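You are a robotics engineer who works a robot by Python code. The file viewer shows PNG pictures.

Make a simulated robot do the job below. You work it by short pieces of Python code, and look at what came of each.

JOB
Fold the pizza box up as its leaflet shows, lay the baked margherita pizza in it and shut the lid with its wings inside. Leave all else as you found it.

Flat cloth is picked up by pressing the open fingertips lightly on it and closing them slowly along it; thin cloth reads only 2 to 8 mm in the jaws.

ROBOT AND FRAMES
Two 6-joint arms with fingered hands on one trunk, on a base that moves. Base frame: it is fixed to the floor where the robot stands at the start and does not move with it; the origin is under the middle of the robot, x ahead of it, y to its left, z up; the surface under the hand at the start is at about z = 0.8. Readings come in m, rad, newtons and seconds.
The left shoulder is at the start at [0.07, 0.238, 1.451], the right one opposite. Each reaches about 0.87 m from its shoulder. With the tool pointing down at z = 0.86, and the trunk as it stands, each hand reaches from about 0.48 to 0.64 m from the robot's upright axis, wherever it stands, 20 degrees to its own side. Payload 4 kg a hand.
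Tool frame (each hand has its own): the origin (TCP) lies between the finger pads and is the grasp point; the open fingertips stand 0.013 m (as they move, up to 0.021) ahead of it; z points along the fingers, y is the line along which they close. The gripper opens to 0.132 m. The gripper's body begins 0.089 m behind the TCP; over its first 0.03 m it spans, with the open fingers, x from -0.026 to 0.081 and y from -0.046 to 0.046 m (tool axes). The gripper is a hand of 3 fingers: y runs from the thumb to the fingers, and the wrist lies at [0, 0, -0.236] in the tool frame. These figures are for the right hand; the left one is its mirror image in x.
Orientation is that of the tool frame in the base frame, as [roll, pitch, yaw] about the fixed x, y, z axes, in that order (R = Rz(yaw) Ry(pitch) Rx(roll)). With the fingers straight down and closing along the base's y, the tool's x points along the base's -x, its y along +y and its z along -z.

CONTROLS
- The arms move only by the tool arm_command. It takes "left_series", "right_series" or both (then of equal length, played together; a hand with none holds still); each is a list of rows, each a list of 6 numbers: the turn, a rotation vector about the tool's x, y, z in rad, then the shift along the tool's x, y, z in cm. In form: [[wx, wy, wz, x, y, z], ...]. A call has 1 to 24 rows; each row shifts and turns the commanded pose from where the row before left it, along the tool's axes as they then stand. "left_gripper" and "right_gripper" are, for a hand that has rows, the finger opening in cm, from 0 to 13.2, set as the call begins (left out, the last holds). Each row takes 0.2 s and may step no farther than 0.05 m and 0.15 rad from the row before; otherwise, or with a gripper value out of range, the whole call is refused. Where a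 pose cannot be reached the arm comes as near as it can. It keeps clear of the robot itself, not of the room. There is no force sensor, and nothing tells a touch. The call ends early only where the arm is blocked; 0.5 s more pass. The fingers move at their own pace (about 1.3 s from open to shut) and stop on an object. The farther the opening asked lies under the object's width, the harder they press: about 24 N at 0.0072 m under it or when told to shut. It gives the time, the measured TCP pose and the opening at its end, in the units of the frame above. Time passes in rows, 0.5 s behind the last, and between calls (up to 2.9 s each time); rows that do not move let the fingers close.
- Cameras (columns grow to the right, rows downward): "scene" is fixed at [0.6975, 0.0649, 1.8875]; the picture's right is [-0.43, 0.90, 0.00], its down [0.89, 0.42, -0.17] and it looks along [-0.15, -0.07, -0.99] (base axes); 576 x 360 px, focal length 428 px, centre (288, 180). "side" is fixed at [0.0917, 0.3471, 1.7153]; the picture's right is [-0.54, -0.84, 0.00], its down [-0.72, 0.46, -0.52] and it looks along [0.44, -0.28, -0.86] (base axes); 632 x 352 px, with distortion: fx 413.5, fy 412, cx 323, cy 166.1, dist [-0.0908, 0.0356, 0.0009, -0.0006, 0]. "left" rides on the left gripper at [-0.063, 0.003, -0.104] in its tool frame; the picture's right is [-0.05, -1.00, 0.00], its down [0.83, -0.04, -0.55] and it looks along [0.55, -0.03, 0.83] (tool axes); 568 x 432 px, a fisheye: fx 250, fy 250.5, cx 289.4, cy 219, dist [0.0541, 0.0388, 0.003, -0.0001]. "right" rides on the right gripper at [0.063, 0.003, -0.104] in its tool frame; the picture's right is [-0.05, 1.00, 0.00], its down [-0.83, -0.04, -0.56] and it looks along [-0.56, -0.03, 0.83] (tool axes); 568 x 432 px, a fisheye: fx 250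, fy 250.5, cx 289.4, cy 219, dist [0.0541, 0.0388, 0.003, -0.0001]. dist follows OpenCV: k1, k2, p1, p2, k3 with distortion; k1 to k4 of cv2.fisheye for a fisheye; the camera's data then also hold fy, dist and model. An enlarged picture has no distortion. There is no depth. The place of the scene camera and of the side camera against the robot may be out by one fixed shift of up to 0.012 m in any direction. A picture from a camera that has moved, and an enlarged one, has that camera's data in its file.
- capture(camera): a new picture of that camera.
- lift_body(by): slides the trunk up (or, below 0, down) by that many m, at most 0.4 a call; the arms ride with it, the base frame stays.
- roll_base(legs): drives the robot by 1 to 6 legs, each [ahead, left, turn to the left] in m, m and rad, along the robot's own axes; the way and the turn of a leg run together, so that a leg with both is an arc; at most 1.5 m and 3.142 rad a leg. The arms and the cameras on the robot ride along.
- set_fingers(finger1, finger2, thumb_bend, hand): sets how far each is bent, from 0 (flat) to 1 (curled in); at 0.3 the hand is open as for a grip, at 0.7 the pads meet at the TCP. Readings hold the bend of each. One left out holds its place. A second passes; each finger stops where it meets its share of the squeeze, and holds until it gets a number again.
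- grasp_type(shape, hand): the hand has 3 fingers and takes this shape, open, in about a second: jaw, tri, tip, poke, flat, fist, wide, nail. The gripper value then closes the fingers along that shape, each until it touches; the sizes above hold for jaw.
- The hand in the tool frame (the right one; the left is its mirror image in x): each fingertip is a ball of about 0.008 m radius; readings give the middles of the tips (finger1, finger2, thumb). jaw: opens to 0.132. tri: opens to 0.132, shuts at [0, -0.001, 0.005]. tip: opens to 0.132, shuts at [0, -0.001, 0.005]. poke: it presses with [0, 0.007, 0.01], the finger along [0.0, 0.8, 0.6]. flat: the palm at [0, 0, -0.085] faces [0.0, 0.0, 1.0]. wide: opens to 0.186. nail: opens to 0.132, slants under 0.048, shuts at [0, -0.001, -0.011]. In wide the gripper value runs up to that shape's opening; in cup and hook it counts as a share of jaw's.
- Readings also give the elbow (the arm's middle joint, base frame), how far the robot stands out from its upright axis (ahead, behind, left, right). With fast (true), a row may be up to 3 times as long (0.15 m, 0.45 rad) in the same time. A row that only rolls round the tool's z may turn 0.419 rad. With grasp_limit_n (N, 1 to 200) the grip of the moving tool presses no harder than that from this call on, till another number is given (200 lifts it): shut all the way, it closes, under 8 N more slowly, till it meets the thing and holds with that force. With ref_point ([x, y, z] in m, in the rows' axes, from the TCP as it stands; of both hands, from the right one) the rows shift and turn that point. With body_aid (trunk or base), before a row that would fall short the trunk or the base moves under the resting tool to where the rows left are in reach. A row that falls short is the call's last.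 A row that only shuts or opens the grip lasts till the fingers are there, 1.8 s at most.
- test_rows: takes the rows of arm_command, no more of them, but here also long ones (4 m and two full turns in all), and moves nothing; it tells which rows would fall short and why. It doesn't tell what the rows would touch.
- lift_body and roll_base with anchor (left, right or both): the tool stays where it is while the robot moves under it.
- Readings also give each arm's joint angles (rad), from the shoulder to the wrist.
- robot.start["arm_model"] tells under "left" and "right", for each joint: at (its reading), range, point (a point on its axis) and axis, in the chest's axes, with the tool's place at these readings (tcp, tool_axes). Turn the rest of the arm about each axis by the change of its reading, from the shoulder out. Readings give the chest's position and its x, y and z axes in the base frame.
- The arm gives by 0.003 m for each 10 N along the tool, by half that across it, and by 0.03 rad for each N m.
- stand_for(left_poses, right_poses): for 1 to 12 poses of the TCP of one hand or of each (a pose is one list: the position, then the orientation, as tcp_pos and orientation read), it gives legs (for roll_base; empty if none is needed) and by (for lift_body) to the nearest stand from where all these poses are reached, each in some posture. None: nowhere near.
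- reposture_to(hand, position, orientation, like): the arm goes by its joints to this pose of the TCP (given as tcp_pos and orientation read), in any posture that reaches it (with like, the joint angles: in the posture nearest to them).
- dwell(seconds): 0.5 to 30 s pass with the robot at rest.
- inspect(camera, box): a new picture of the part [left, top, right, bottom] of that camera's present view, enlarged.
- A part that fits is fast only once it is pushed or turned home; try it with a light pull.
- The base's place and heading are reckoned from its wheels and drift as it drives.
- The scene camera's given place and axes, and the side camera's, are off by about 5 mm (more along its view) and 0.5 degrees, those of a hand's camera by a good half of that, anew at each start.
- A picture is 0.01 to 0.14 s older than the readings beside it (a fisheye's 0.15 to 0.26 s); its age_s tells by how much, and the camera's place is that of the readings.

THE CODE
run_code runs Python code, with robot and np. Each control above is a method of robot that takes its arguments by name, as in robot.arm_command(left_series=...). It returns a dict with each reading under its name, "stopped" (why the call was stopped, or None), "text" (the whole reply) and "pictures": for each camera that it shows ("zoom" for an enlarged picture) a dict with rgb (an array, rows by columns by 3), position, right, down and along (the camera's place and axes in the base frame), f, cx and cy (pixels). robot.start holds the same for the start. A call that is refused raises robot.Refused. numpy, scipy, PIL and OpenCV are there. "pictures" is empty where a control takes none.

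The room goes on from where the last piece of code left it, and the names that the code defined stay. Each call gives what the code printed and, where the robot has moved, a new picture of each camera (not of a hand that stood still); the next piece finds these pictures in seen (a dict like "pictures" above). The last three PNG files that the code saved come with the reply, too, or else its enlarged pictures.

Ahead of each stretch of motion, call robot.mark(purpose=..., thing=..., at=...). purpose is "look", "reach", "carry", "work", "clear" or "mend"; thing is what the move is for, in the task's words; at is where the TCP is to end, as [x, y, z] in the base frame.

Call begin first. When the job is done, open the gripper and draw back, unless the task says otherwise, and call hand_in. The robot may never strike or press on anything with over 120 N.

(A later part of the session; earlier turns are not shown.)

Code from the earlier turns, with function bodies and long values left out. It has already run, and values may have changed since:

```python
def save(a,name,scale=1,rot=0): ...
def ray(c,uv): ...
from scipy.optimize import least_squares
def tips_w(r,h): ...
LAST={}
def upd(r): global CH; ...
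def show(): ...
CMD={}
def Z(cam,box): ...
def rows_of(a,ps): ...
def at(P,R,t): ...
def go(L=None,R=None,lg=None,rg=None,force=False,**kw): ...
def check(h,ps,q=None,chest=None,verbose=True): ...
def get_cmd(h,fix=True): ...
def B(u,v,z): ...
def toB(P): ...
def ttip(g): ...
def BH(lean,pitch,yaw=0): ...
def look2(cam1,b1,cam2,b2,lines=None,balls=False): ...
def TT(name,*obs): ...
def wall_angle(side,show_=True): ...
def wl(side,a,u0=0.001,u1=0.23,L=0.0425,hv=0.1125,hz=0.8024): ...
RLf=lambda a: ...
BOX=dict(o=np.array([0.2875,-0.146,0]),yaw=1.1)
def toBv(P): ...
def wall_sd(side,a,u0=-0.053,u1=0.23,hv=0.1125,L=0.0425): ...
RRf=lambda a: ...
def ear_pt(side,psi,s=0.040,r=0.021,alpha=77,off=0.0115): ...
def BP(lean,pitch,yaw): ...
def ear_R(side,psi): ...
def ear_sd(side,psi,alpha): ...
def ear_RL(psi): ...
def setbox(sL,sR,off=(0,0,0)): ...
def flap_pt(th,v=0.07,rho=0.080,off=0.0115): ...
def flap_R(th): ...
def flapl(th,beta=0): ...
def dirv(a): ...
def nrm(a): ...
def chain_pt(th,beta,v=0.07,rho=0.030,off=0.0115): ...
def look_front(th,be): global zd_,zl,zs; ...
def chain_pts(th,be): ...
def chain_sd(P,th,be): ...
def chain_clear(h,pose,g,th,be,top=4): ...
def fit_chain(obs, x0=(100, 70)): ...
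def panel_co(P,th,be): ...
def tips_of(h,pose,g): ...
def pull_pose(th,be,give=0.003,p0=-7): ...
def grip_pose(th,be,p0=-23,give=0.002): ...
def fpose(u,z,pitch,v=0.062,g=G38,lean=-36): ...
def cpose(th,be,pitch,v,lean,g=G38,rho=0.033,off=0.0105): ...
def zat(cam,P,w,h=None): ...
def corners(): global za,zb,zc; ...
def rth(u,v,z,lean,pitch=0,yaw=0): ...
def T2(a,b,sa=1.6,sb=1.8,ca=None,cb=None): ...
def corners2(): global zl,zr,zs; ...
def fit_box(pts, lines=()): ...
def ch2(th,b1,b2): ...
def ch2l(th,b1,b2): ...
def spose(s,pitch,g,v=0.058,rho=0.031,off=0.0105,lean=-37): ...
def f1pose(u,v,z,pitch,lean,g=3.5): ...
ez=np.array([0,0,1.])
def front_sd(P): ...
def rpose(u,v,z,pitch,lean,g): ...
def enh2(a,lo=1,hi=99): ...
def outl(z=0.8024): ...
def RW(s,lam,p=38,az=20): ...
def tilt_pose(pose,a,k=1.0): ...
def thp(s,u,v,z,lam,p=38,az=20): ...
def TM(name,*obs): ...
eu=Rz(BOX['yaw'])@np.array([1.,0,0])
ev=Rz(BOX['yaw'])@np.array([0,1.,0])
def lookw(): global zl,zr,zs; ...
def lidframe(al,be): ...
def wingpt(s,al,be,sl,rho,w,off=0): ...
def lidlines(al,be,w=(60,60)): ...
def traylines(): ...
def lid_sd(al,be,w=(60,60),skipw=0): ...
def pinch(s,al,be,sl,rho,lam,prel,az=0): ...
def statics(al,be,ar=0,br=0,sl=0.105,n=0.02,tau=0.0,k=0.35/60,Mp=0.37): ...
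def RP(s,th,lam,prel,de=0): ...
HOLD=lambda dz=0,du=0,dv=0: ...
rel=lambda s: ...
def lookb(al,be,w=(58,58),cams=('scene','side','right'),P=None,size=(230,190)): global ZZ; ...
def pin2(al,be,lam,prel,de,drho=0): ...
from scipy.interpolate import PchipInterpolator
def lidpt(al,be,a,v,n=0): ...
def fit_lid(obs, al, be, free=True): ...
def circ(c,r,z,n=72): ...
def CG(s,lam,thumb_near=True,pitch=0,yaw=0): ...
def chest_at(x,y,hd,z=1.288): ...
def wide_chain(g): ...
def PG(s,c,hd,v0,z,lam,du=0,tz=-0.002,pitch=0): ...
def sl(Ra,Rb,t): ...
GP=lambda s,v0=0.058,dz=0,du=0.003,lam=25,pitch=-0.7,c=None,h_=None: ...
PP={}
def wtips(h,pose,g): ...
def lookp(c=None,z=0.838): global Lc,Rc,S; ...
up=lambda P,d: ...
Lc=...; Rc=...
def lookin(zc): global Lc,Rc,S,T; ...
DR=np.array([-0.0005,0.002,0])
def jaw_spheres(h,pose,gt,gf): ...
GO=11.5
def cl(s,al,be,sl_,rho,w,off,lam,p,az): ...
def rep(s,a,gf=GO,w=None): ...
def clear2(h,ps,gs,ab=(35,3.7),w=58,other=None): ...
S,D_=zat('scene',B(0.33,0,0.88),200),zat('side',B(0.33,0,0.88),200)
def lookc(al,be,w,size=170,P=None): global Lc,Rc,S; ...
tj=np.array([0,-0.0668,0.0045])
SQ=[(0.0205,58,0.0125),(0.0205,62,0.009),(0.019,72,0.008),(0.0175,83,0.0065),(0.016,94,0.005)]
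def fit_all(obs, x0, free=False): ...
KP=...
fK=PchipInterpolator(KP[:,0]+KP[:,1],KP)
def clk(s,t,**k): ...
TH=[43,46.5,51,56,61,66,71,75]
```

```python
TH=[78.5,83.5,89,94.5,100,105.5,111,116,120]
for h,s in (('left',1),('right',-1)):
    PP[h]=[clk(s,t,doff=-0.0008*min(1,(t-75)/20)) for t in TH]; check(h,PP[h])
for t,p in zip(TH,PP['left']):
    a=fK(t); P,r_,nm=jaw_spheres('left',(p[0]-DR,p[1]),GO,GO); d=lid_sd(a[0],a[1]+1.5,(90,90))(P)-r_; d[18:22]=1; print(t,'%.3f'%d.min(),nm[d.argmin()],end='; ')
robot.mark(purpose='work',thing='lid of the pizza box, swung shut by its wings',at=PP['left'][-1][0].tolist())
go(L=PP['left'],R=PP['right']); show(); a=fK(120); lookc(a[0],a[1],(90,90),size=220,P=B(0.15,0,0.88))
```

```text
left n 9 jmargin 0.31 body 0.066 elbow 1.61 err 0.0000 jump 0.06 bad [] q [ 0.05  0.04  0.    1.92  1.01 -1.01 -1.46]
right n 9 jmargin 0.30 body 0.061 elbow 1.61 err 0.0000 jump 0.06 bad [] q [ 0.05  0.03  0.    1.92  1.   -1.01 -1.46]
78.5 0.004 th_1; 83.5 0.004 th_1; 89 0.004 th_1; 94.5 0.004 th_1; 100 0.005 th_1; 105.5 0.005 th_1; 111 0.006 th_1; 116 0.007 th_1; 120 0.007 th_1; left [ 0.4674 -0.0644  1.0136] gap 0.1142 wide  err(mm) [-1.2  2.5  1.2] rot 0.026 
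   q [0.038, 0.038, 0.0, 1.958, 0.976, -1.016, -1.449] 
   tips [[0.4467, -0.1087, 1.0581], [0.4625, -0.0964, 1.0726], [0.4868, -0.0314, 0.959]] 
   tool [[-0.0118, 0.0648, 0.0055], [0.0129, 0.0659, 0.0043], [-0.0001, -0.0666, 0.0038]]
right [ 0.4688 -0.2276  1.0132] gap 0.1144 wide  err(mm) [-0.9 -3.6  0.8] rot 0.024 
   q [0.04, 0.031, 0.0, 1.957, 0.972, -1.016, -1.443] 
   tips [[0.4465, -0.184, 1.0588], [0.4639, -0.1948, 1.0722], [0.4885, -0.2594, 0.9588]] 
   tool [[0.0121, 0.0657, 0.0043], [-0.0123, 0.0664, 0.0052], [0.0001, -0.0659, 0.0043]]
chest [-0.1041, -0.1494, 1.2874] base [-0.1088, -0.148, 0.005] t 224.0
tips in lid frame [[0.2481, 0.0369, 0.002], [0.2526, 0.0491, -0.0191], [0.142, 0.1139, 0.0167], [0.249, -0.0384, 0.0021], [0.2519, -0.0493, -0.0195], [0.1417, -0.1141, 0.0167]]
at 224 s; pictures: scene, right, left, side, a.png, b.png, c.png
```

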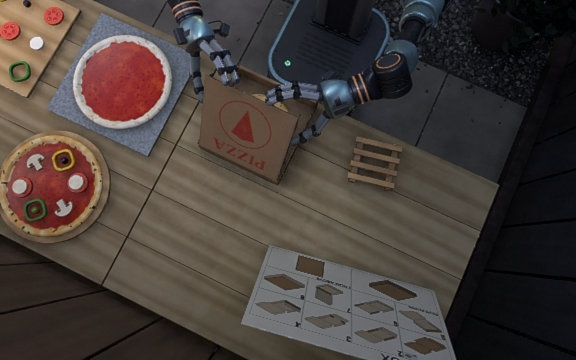

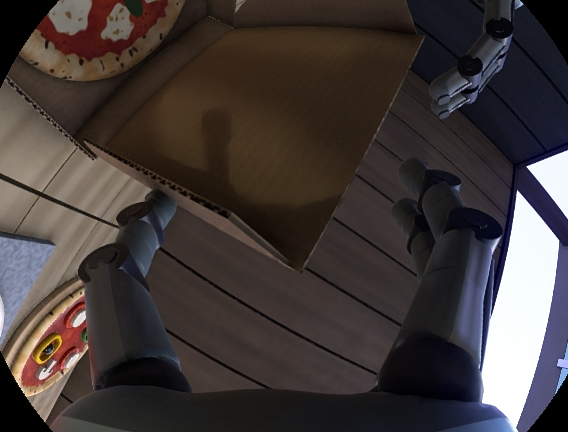

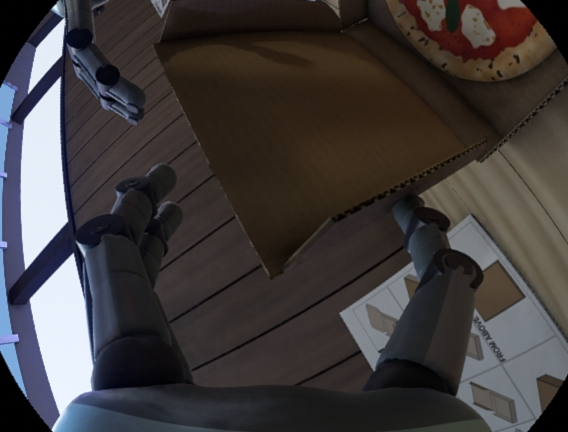

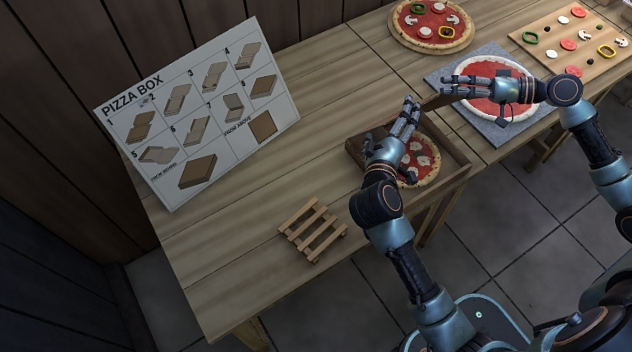

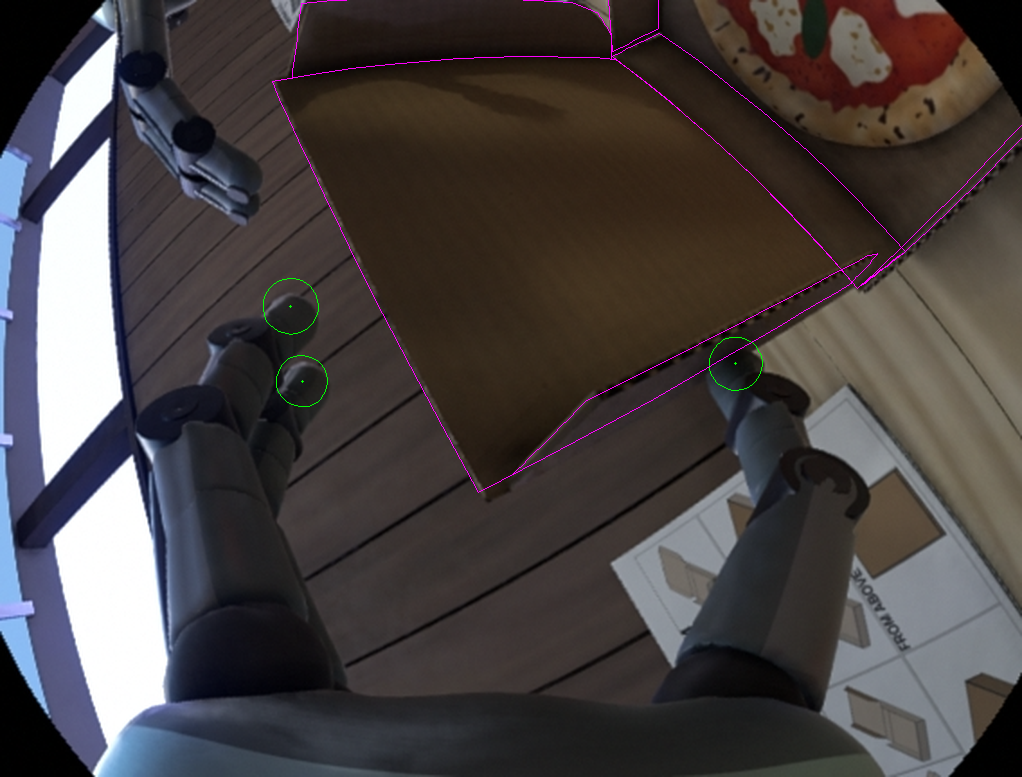

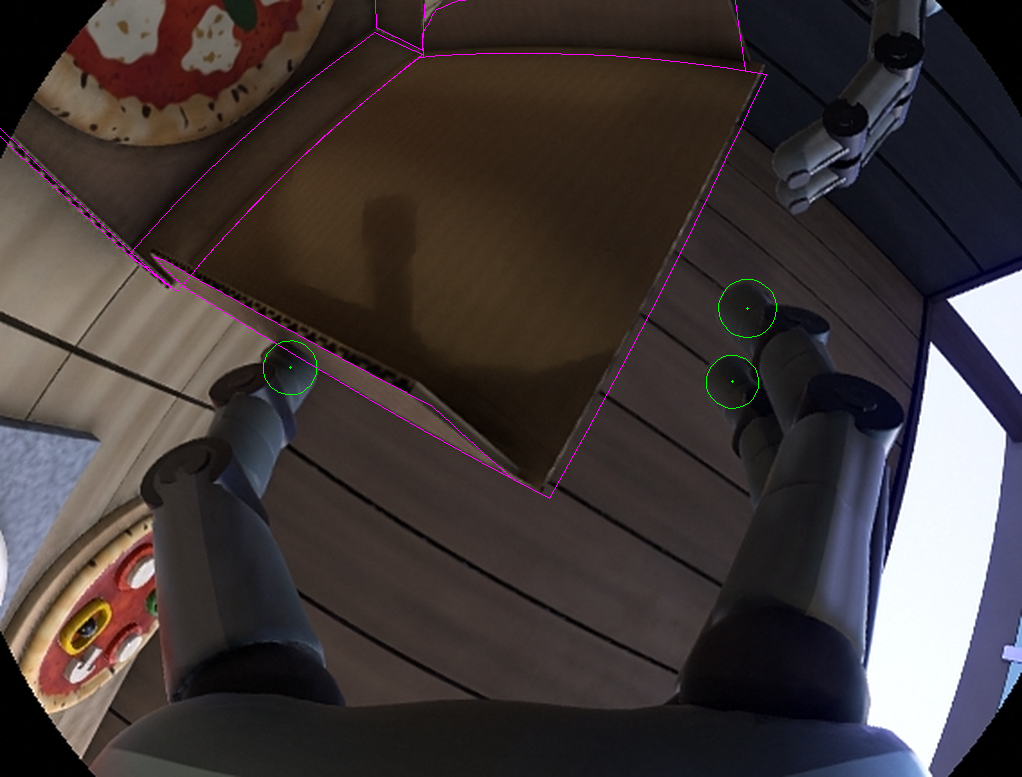

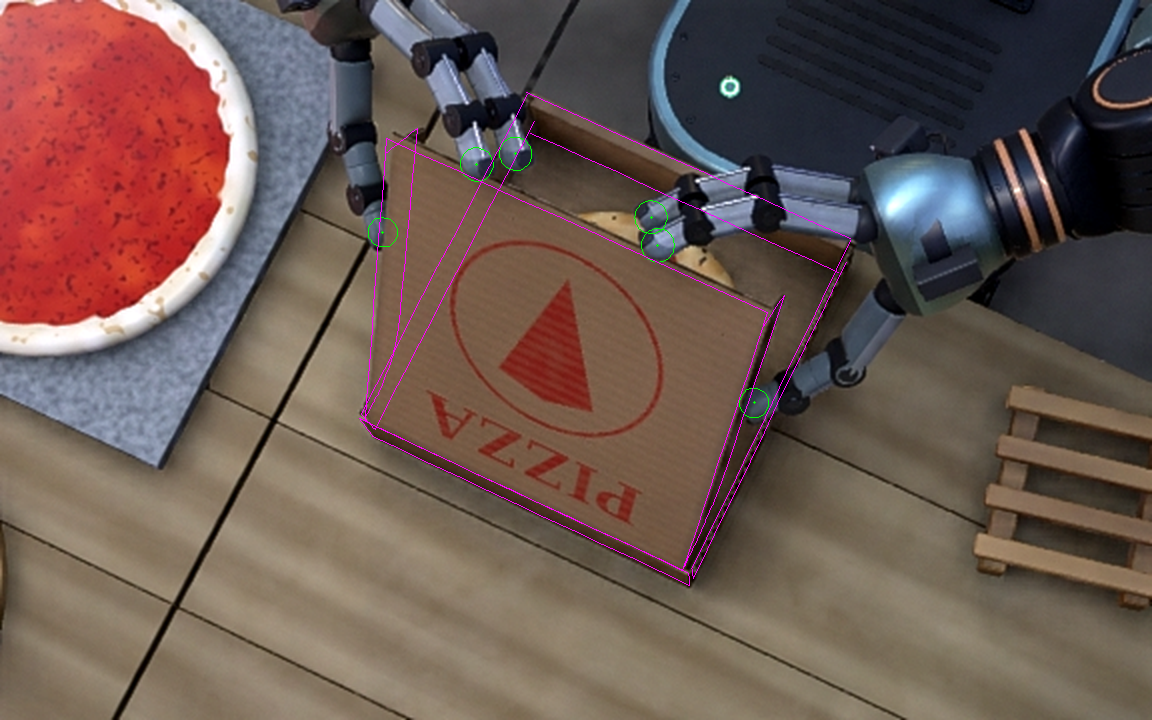

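```python
KP=np.array([(88,25,0.139,0.016,0.0027,58,47,14),(91.5,28.5,0.139,0.016,0.0027,58,43.7,15.1),(93,40,0.139,0.0165,0.0023,57,37,17),(93,52,0.139,0.017,0.002,55,31,19),(93,62,0.139,0.017,0.002,53,26,20)])
fK=PchipInterpolator(KP[:,0]+KP[:,1],KP)
TH=[123.5,128.5,134,139.5,145,150,154]
for h,s in (('left',1),('right',-1)):
    PP[h]=[clk(s,t) for t in TH]; check(h,PP[h]); print(np.round(rows_of(CMD[h],PP[h])[0],3))
clear2('left',PP['left'][-1:],[GO],ab=(93,62),w=92)
robot.mark(purpose='work',thing='lid of the pizza box, wings into the tray',at=PP['left'][-1][0].tolist())
go(L=PP['left'],R=PP['right']); show(); a=fK(154); lookc(a[0],a[1]+0.5,(92,92),size=200,P=B(0.11,0,0.87))
```

```text
left n 7 jmargin 0.45 body 0.211 elbow 1.84 err 0.0000 jump 0.06 bad [] q [ 0.05  0.11  0.    1.84  1.09 -1.27 -1.65]
[-0.005 -0.034  0.008 -0.72  -0.214 -0.345]
right n 7 jmargin 0.45 body 0.209 elbow 1.84 err 0.0000 jump 0.06 bad [] q [ 0.05  0.1   0.    1.84  1.09 -1.27 -1.65]
[-0.005  0.034 -0.008  0.72  -0.214 -0.345]
left {'wallL': '36mm@0 th_0', 'lid': '-8mm@0 th_0', 'centre': '21mm@0 f1_0'}
left [ 0.4138 -0.0672  0.9427] gap 0.1143 wide  err(mm) [-0.9  3.8  0.3] rot 0.025 
   q [0.031, 0.117, 0.0, 1.876, 1.073, -1.278, -1.627] 
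   tips [[0.3849, -0.1116, 0.9822], [0.4048, -0.1069, 0.9962], [0.4373, -0.0312, 0.8917]] 
   tool [[-0.0118, 0.0648, 0.0055], [0.0129, 0.0659, 0.0043], [-0.0001, -0.0666, 0.0038]]
right [ 0.4151 -0.2254  0.944 ] gap 0.1147 wide  err(mm) [-0.6 -4.8  1.6] rot 0.016 
   q [0.028, 0.112, 0.0, 1.874, 1.079, -1.269, -1.635] 
   tips [[0.3844, -0.1822, 0.9849], [0.405, -0.1853, 0.9976], [0.4392, -0.2602, 0.8924]] 
   tool [[0.0121, 0.0657, 0.0043], [-0.0123, 0.0664, 0.0052], [0.0004, -0.0666, 0.0041]]
chest [-0.104, -0.1502, 1.2883] base [-0.1087, -0.148, 0.005] t 225.8
tips in lid frame [[0.2281, 0.0344, -0.0436], [0.2162, 0.0389, -0.0648], [0.1414, 0.1145, 0.0153], [0.2302, -0.0362, -0.0456], [0.2171, -0.0394, -0.0659], [0.1414, -0.1146, 0.0145]]
at 226 s; pictures: scene, right, left, side, a.png, b.png, c.png
```

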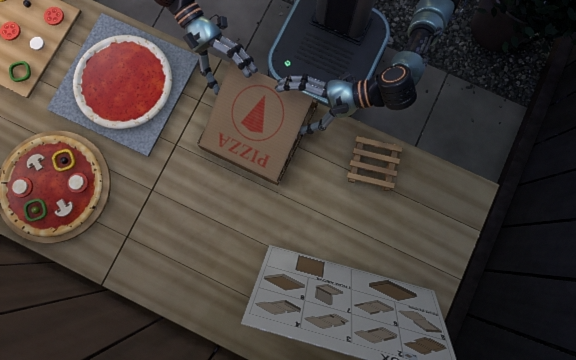

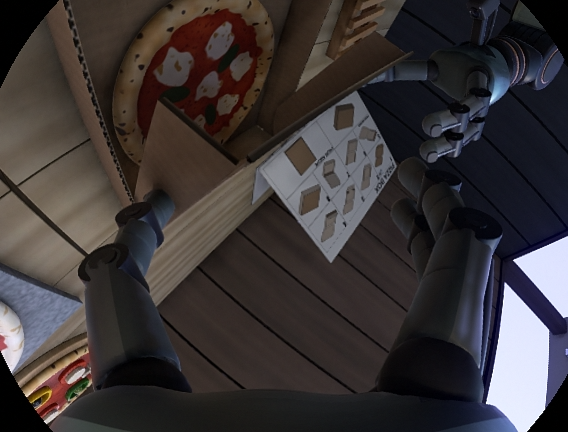

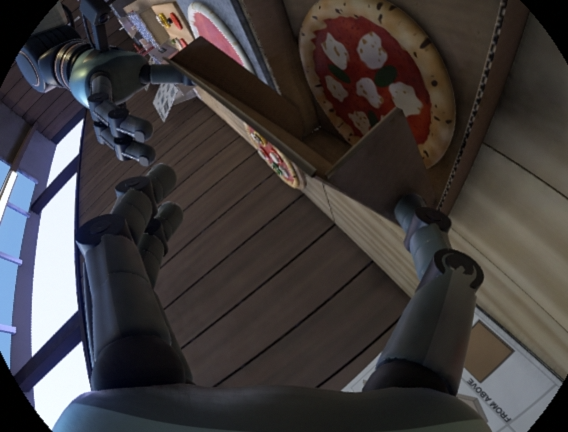

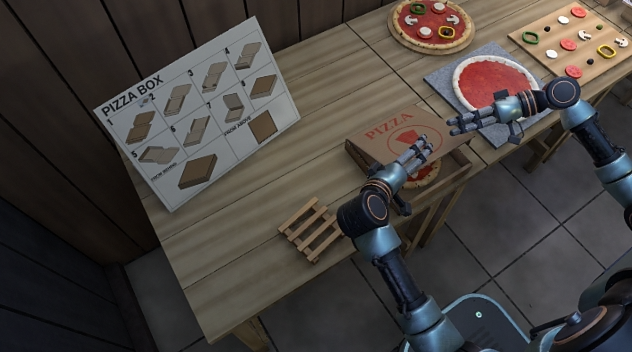

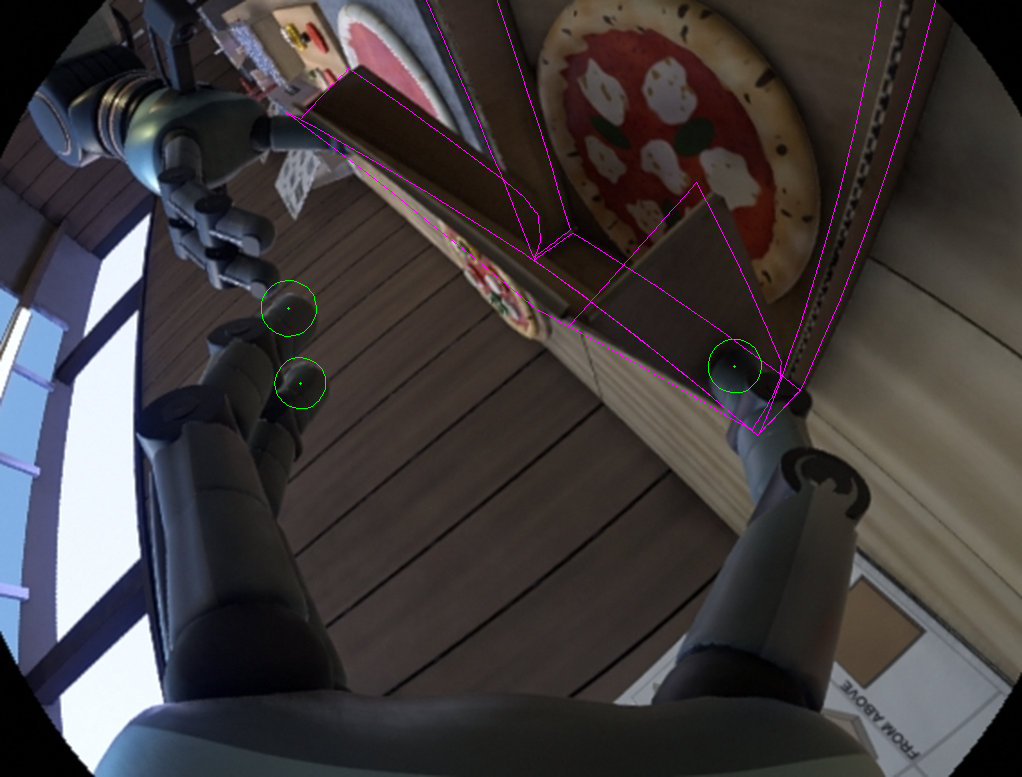

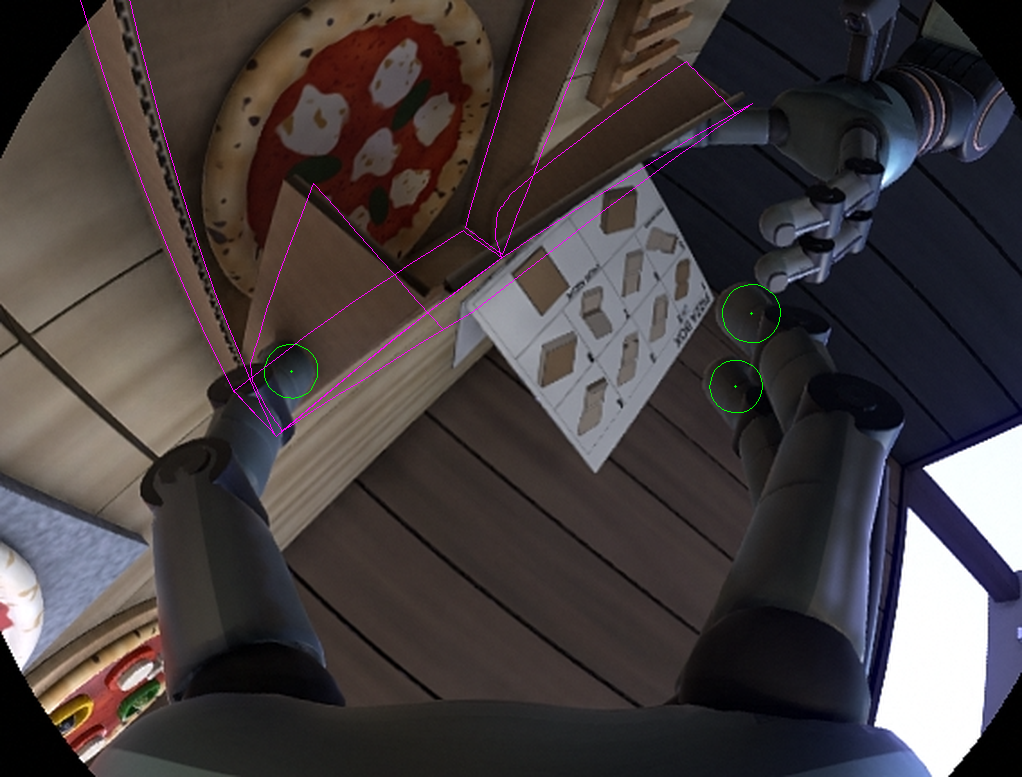

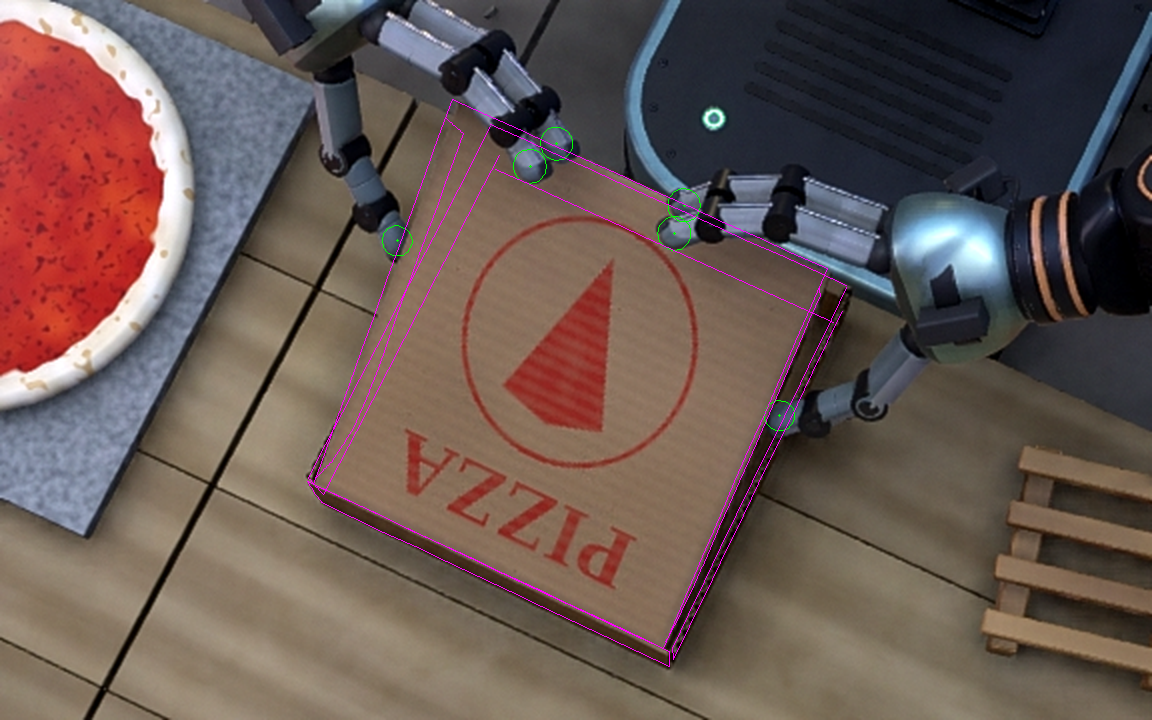

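```python
gam=lambda a,g=0.6:(255*(np.clip(a/np.percentile(a,99.5),0,1))**g).astype(np.uint8)
z1=Z('left',[380,90,520,240]); z2=Z('right',[70,90,210,240]); z3=zat('scene',B(0.16,0.112,0.85),80,70)
save(gam(z1['rgb']),'a.png',1.6);save(gam(z2['rgb']),'b.png',1.6);save(gam(z3['rgb']),'c.png',2)
ST=fit_all([(Lc,(716,195),1.8,'wing',1),(Lc,(570,311),1.8,'corner',1),(Lc,(358,67),1.8,'wing',-1),(Rc,(290,176),1.8,'wing',-1),(Rc,(447,290),1.8,'corner',-1),(Rc,(675,57),1.8,'wing',1),(Rc,(742,94),1.8,'corner',1),
 (S,(670,652),2,'root',1),(S,(308,478),2,'root',-1)],[93,62,88,88])
```

```text
al be wL wR [90.4 65.5 88.3 89.8] BOX [ 0.3416 -0.1483] 0.39 res [ 0.9 -2.9 -1.7 -3.6 -0.6 -1.   0.3  0.1  0.4  0.1  1.9  0.4  1.4  1.4 -1.1  1.4 -1.4  3.5]
thumbs [[0.1435, 0.1145, 0.0126], [0.1435, -0.1146, 0.0118]]
at 226 s; pictures: a.png, b.png, c.png
```

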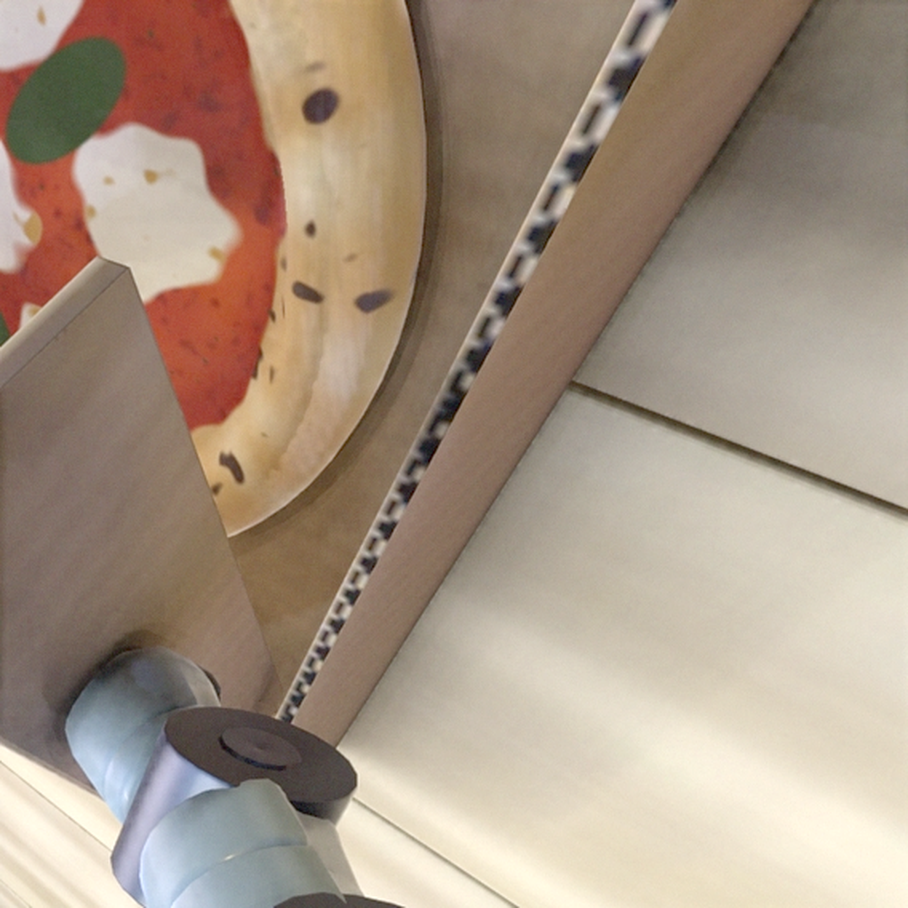

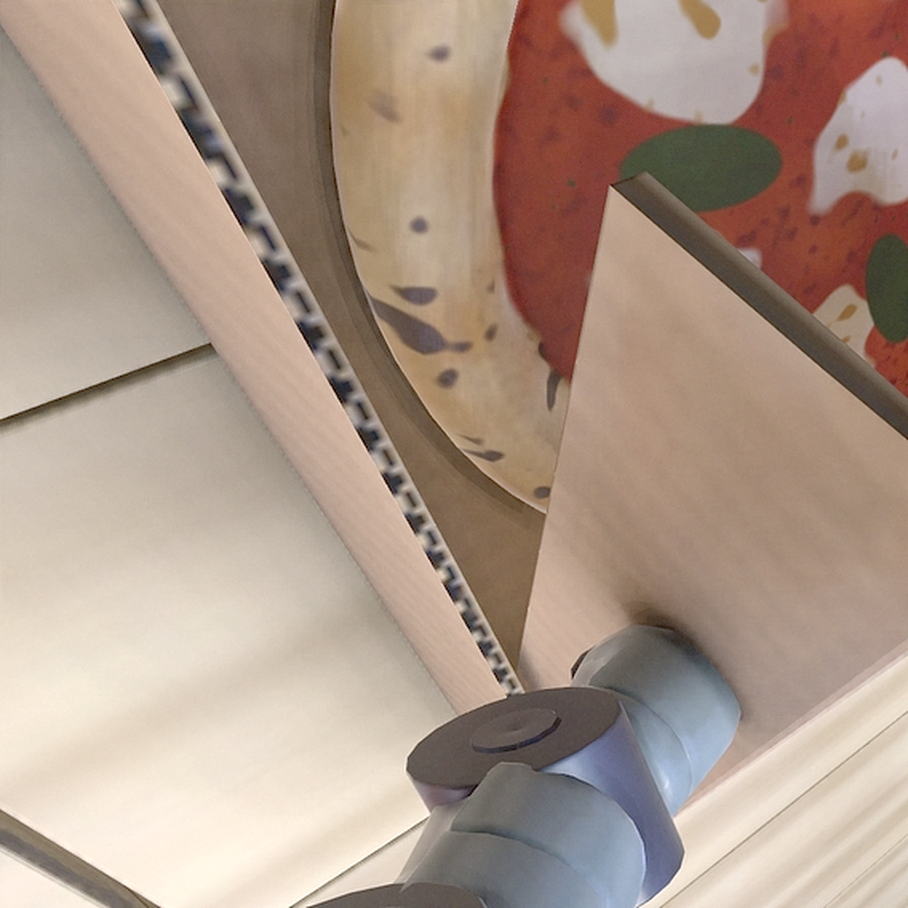

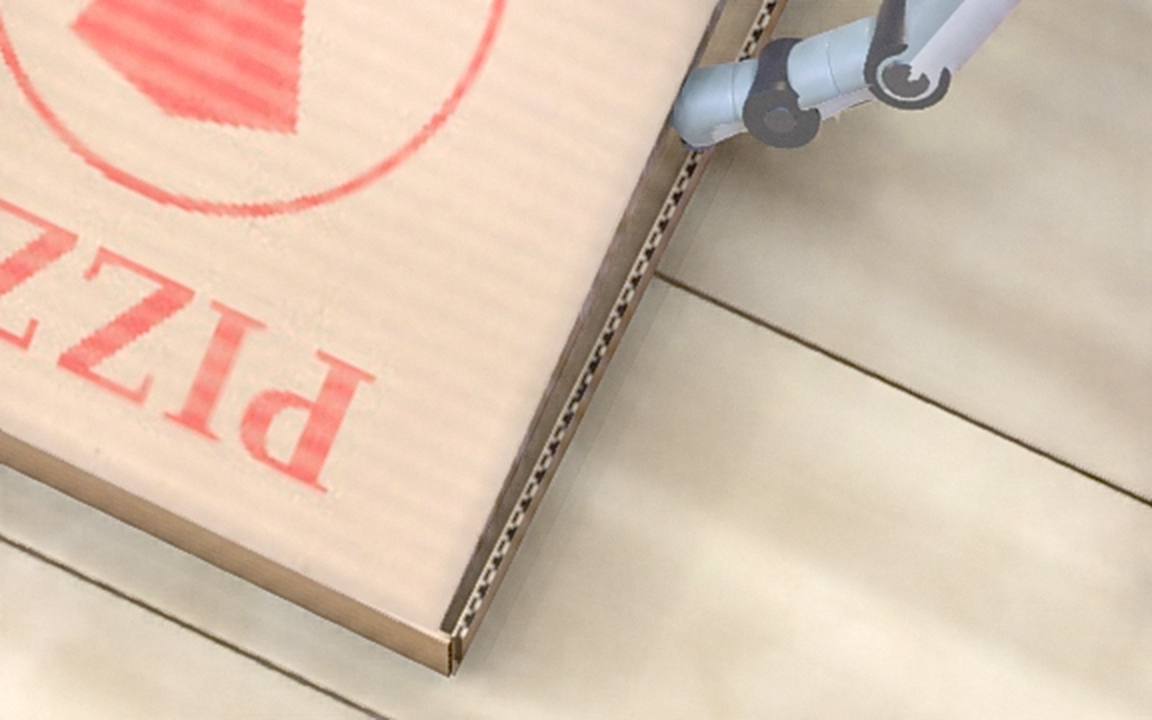

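```python
robot.mark(purpose='work',thing='lid of the pizza box, fingers onto its top',at=CMD['left'][0].tolist())
for h in ('left','right'): upd(robot.set_fingers(finger1=0.68,finger2=0.68,hand=h))
show(); lookc(90.5,65.5,(89,89),size=200,P=B(0.11,0,0.87))
for h in ('left','right'): get_cmd(h,fix=False)
```

```text
left [ 0.4132 -0.0671  0.944 ] gap 0.0638 fingers  err(mm) [-1.5  3.9  1.6] rot 0.026 
   q [0.033, 0.119, 0.0, 1.876, 1.072, -1.279, -1.625] 
   tips [[0.4023, -0.0804, 0.9431], [0.4213, -0.0761, 0.9562], [0.4369, -0.0312, 0.8934]] 
   tool [[-0.012, 0.0107, 0.0062], [0.0115, 0.0117, 0.0053], [0.0003, -0.0663, 0.0039]]
right [ 0.4148 -0.2259  0.9436] gap 0.0652 fingers  err(mm) [-0.9 -5.3  1.2] rot 0.020 
   q [0.028, 0.113, 0.0, 1.874, 1.077, -1.271, -1.634] 
   tips [[0.4025, -0.2105, 0.9452], [0.423, -0.2157, 0.9578], [0.4386, -0.2609, 0.8935]] 
   tool [[0.0121, 0.0142, 0.0064], [-0.0125, 0.0136, 0.0056], [0.0, -0.0655, 0.0034]]
chest [-0.1043, -0.1503, 1.2883] base [-0.1088, -0.148, 0.005] t 228.4
tips in lid frame [[0.1967, 0.0655, -0.0201], [0.1846, 0.0696, -0.0399], [0.1445, 0.1144, 0.0111], [0.1981, -0.0647, -0.0218], [0.1845, -0.0699, -0.0416], [0.1444, -0.1153, 0.0109]]
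left robot cmd - mine (mm) [0.2 0.1 0.3] rot [ 0.0008  0.0007 -0.0015]
right robot cmd - mine (mm) [-0.3  0.2 -0.5] rot [ 0.0018 -0.0003 -0.0006]
at 228 s; pictures: scene, right, left, side, a.png, b.png, c.png
```

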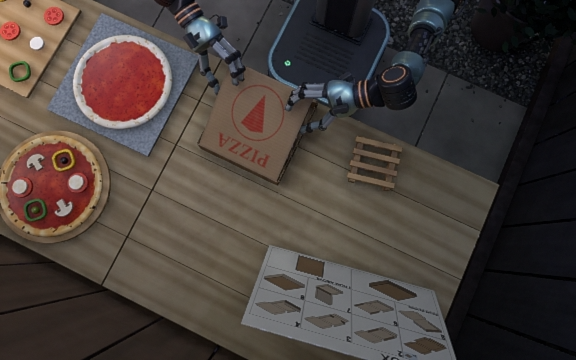

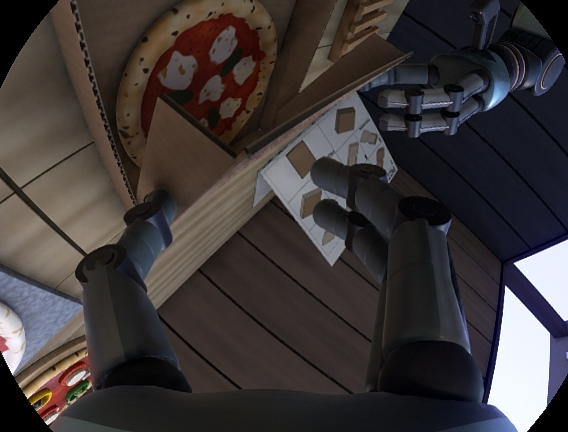

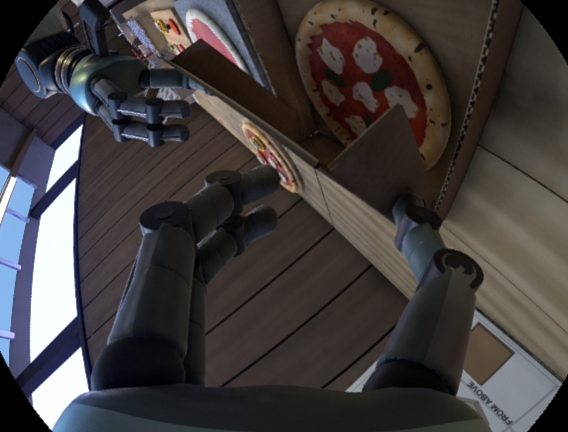

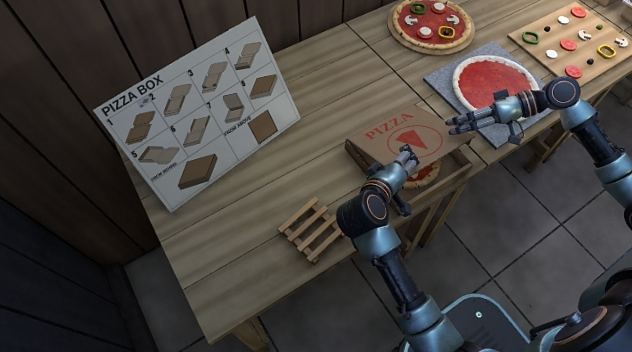

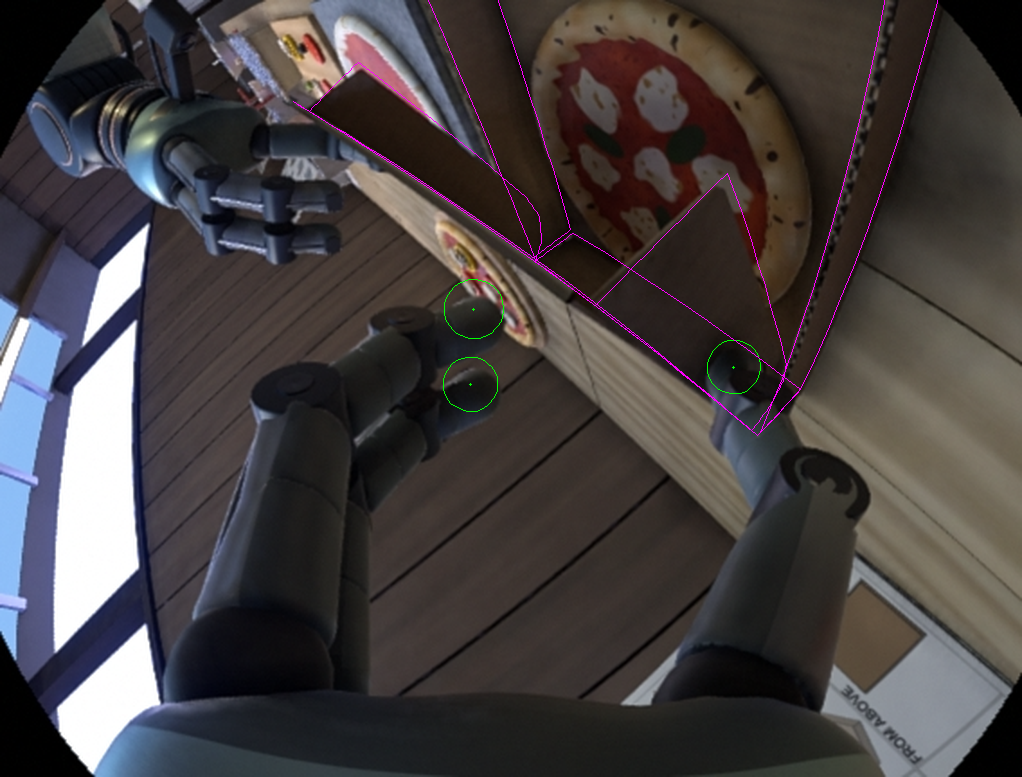

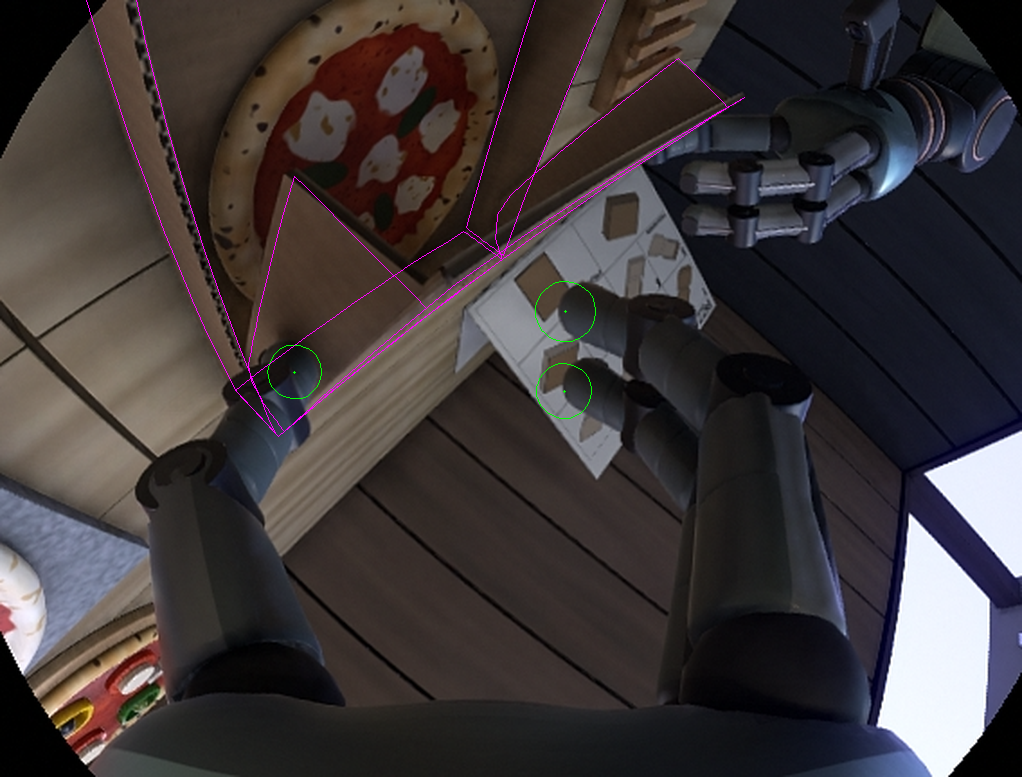

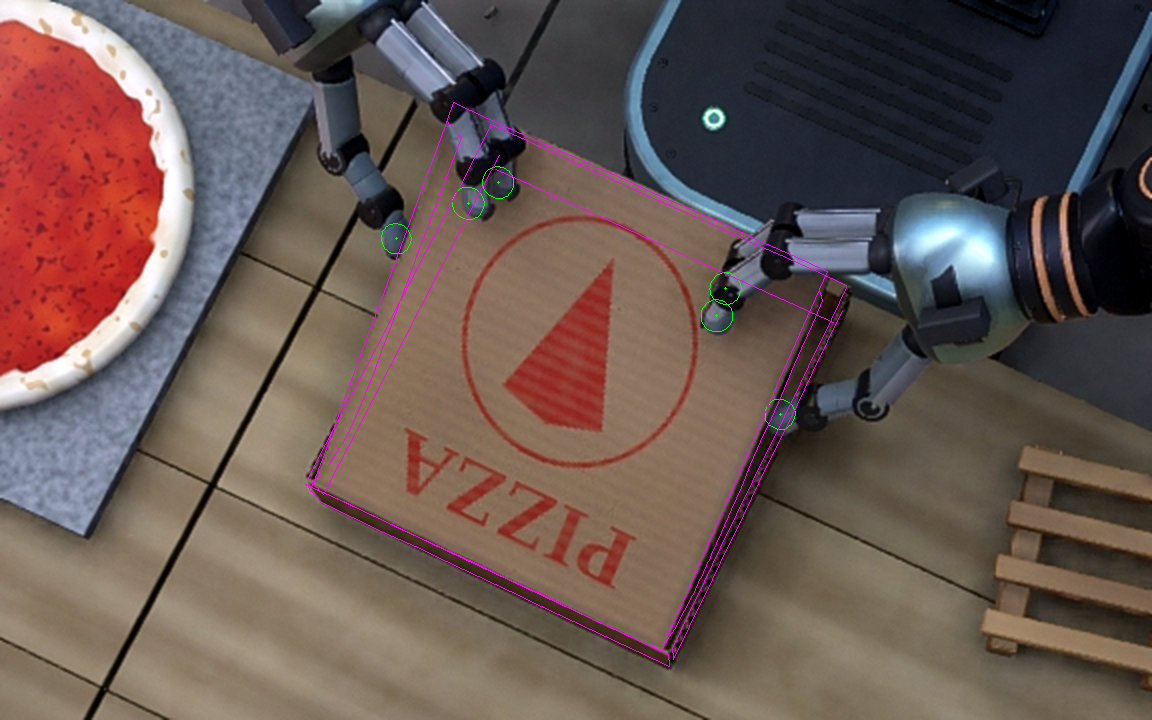

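```python
from scipy.optimize import brentq
o,Rl=lidframe(90.5,65.5); q0=(CMD['left'][0]+CMD['left'][1]@tj-DR-o)@Rl; print('cmd thumb in lid frame',q0)
def f1t(s): return np.array([-s*0.012,0.0125,0.006])
def poseA(s,al,be,lam,p,az,drho=0):
    o,Rl=lidframe(al,be); return at(o+Rl@np.array([q0[0],s*q0[1],q0[2]+drho])+DR,RW(s,lam,p,az),tj)
def f1lid(P,al,be,s=1):
    o,Rl=lidframe(al,be); return (P[0]+P[1]@f1t(s)-DR-o)@Rl
n_now=f1lid(CMD['left'],90.5,65.5); print('cmd f1 now',n_now)
lamE=brentq(lambda l:f1lid(poseA(1,90,79,l,22,25,0.002),90,79)[2]-(n_now[2]+0.0105),20,55); print(lamE)
ok=True
for h,s in (('left',1),('right',-1)):
    A=[poseA(s,90.5-0.5*f,65.5+13.5*f,53+(lamE-53)*f,26.5-4.5*f,20+5*f,0.002*f) for f in (0.15,0.37,0.6,0.82,1)]
    F0=A[-1][0]+A[-1][1]@f1t(s)
    Bp=[up(A[-1],s*o_*ev-d*ez+b*eu) for o_,d,b in ((0.006,0.0015,0),(0.013,0.0035,0),(0.019,0.007,0.0003),(0.022,0.013,0.0006),(0.023,0.020,0.001),(0.023,0.026,0.001))]
    PP[h]=A+Bp; ok&=check(h,PP[h])[1]
    for P in PP[h][4:]: print('  thumb',(toB(P[0]+P[1]@tj-DR)-[0,0,0.8]).round(4),'f1',(toB(P[0]+P[1]@f1t(s)-DR)-[0,0,0.8]).round(4)) if s>0 else None
    clear2(h,PP[h][4:]+[up(PP[h][-1],-0.011*ez)],[(GO,0.9)],ab=(90,90),w=88)
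```

```text
cmd thumb in lid frame [0.1412 0.1088 0.0131]
cmd f1 now [ 0.1961  0.0609 -0.0205]
35.029858877067454
left n 11 jmargin 0.33 body 0.091 elbow 1.78 err 0.0000 jump 0.10 bad [] q [ 0.06  0.02  0.    1.78  0.75 -1.42 -1.84]
  thumb [0.092  0.1088 0.0569] f1 [0.0489 0.0502 0.0907]
  thumb [0.092  0.1148 0.0554] f1 [0.0489 0.0562 0.0892]
  thumb [0.092  0.1218 0.0534] f1 [0.0489 0.0632 0.0872]
  thumb [0.0922 0.1278 0.0499] f1 [0.0491 0.0692 0.0837]
  thumb [0.0925 0.1308 0.0439] f1 [0.0494 0.0722 0.0777]
  thumb [0.0929 0.1318 0.0369] f1 [0.0498 0.0732 0.0707]
  thumb [0.0929 0.1318 0.0309] f1 [0.0498 0.0732 0.0647]
left {'table': '9mm@7 th_0', 'pizza': '21mm@7 f1_0', 'wallL': '-2mm@2 th_0', 'flap': '29mm@7 f1_1', 'lid': '-5mm@7 f1_0', 'trivet': '60mm@7 th_2', 'centre': '35mm@0 f2_0'}
right n 11 jmargin 0.33 body 0.082 elbow 1.78 err 0.0000 jump 0.10 bad [] q [ 0.06  0.01  0.    1.78  0.74 -1.42 -1.84]
right {'table': '9mm@7 th_0', 'pizza': '21mm@7 f1_0', 'wallR': '-2mm@2 th_0', 'flap': '29mm@7 f1_1', 'lid': '-5mm@7 f1_0', 'centre': '35mm@0 f2_0'}
at 228 s; pictures: none, as the robot has not moved
```

```python
lamE=brentq(lambda l:f1lid(poseA(1,90,77.7,l,22,25,0.002),90,77.7)[2]-(n_now[2]+0.0105),20,55); print(lamE)
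ok=True
for h,s in (('left',1),('right',-1)):
    A=[poseA(s,90.5-0.5*f,65.5+12.2*f,53+(lamE-53)*f,26.5-4.5*f,20+5*f,0.002*f) for f in (0.15,0.37,0.6,0.82,1)]
    Bp=[up(A[-1],s*o_*ev-d*ez+b*eu) for o_,d,b in ((0.006,0.001,0),(0.014,0.0025,0),(0.021,0.006,0.0003),(0.024,0.013,0.0006),(0.0245,0.022,0.0008),(0.0245,0.030,0.0008))]
    PP[h]=A+Bp; ok&=check(h,PP[h])[1]
    P=PP[h][-1]; print('  thumb',(toB(P[0]+P[1]@tj-DR)-[0,0,0.8]).round(4),'f1',(toB(P[0]+P[1]@f1t(s)-DR)-[0,0,0.8]).round(4))
    clear2(h,PP[h][4:],[(GO,0.9)],ab=(90,90),w=88)
if ok:
    robot.mark(purpose='work',thing='lid of the pizza box, pushed shut',at=PP['left'][-1][0].tolist())
    go(L=PP['left'],R=PP['right']); show(); lookc(90,86.5,(87,87),size=170,P=B(0.11,0,0.85))
```

```text
36.150219153576295
left n 11 jmargin 0.35 body 0.105 elbow 1.77 err 0.0000 jump 0.09 bad [] q [ 0.06  0.04  0.    1.77  0.79 -1.41 -1.84]
  thumb [0.093  0.1333 0.0301] f1 [0.0499 0.0754 0.0651]
left {'table': '19mm@6 th_0', 'pizza': '29mm@6 th_0', 'wallL': '3mm@2 th_0', 'flap': '35mm@6 f1_0', 'lid': '3mm@1 th_0', 'centre': '36mm@0 f2_0'}
right n 11 jmargin 0.34 body 0.096 elbow 1.77 err 0.0000 jump 0.09 bad [] q [ 0.06  0.03  0.    1.77  0.78 -1.41 -1.84]
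  thumb [ 0.0932 -0.1333  0.0301] f1 [ 0.0501 -0.0754  0.0651]
right {'table': '19mm@6 th_0', 'pizza': '29mm@6 th_0', 'wallR': '3mm@2 th_0', 'flap': '35mm@6 f1_0', 'lid': '3mm@1 th_0', 'centre': '36mm@0 f2_0'}
left [ 0.4031 -0.0588  0.8682] gap 0.0554 fingers  err(mm) [-0.6 -0.4 -0.5] rot 0.002 
   q [0.054, 0.037, 0.0, 1.789, 0.787, -1.415, -1.838] 
   tips [[0.3887, -0.0695, 0.8649], [0.4097, -0.072, 0.8771], [0.4297, -0.0207, 0.8331]] 
   tool [[-0.0129, 0.0121, 0.0045], [0.0115, 0.0117, 0.0053], [0.0002, -0.0579, 0.0065]]
right [ 0.4052 -0.2329  0.8686] gap 0.0554 fingers  err(mm) [ 0.1  0.4 -0.1] rot 0.007 
   q [0.052, 0.033, 0.0, 1.787, 0.785, -1.414, -1.838] 
   tips [[0.3911, -0.2205, 0.8654], [0.4124, -0.2205, 0.8781], [0.4318, -0.2703, 0.8339]] 
   tool [[0.0123, 0.0133, 0.0059], [-0.0124, 0.011, 0.0047], [0.0, -0.0572, 0.006]]
chest [-0.104, -0.1501, 1.2883] base [-0.1088, -0.148, 0.005] t 231.8
tips in lid frame [[0.1862, 0.0765, -0.0088], [0.166, 0.0738, -0.0223], [0.143, 0.125, 0.0204], [0.1849, -0.0745, -0.0094], [0.1644, -0.0746, -0.0234], [0.1427, -0.1246, 0.0196]]
at 232 s; pictures: scene, right, left, side, a.png, b.png, c.png
```

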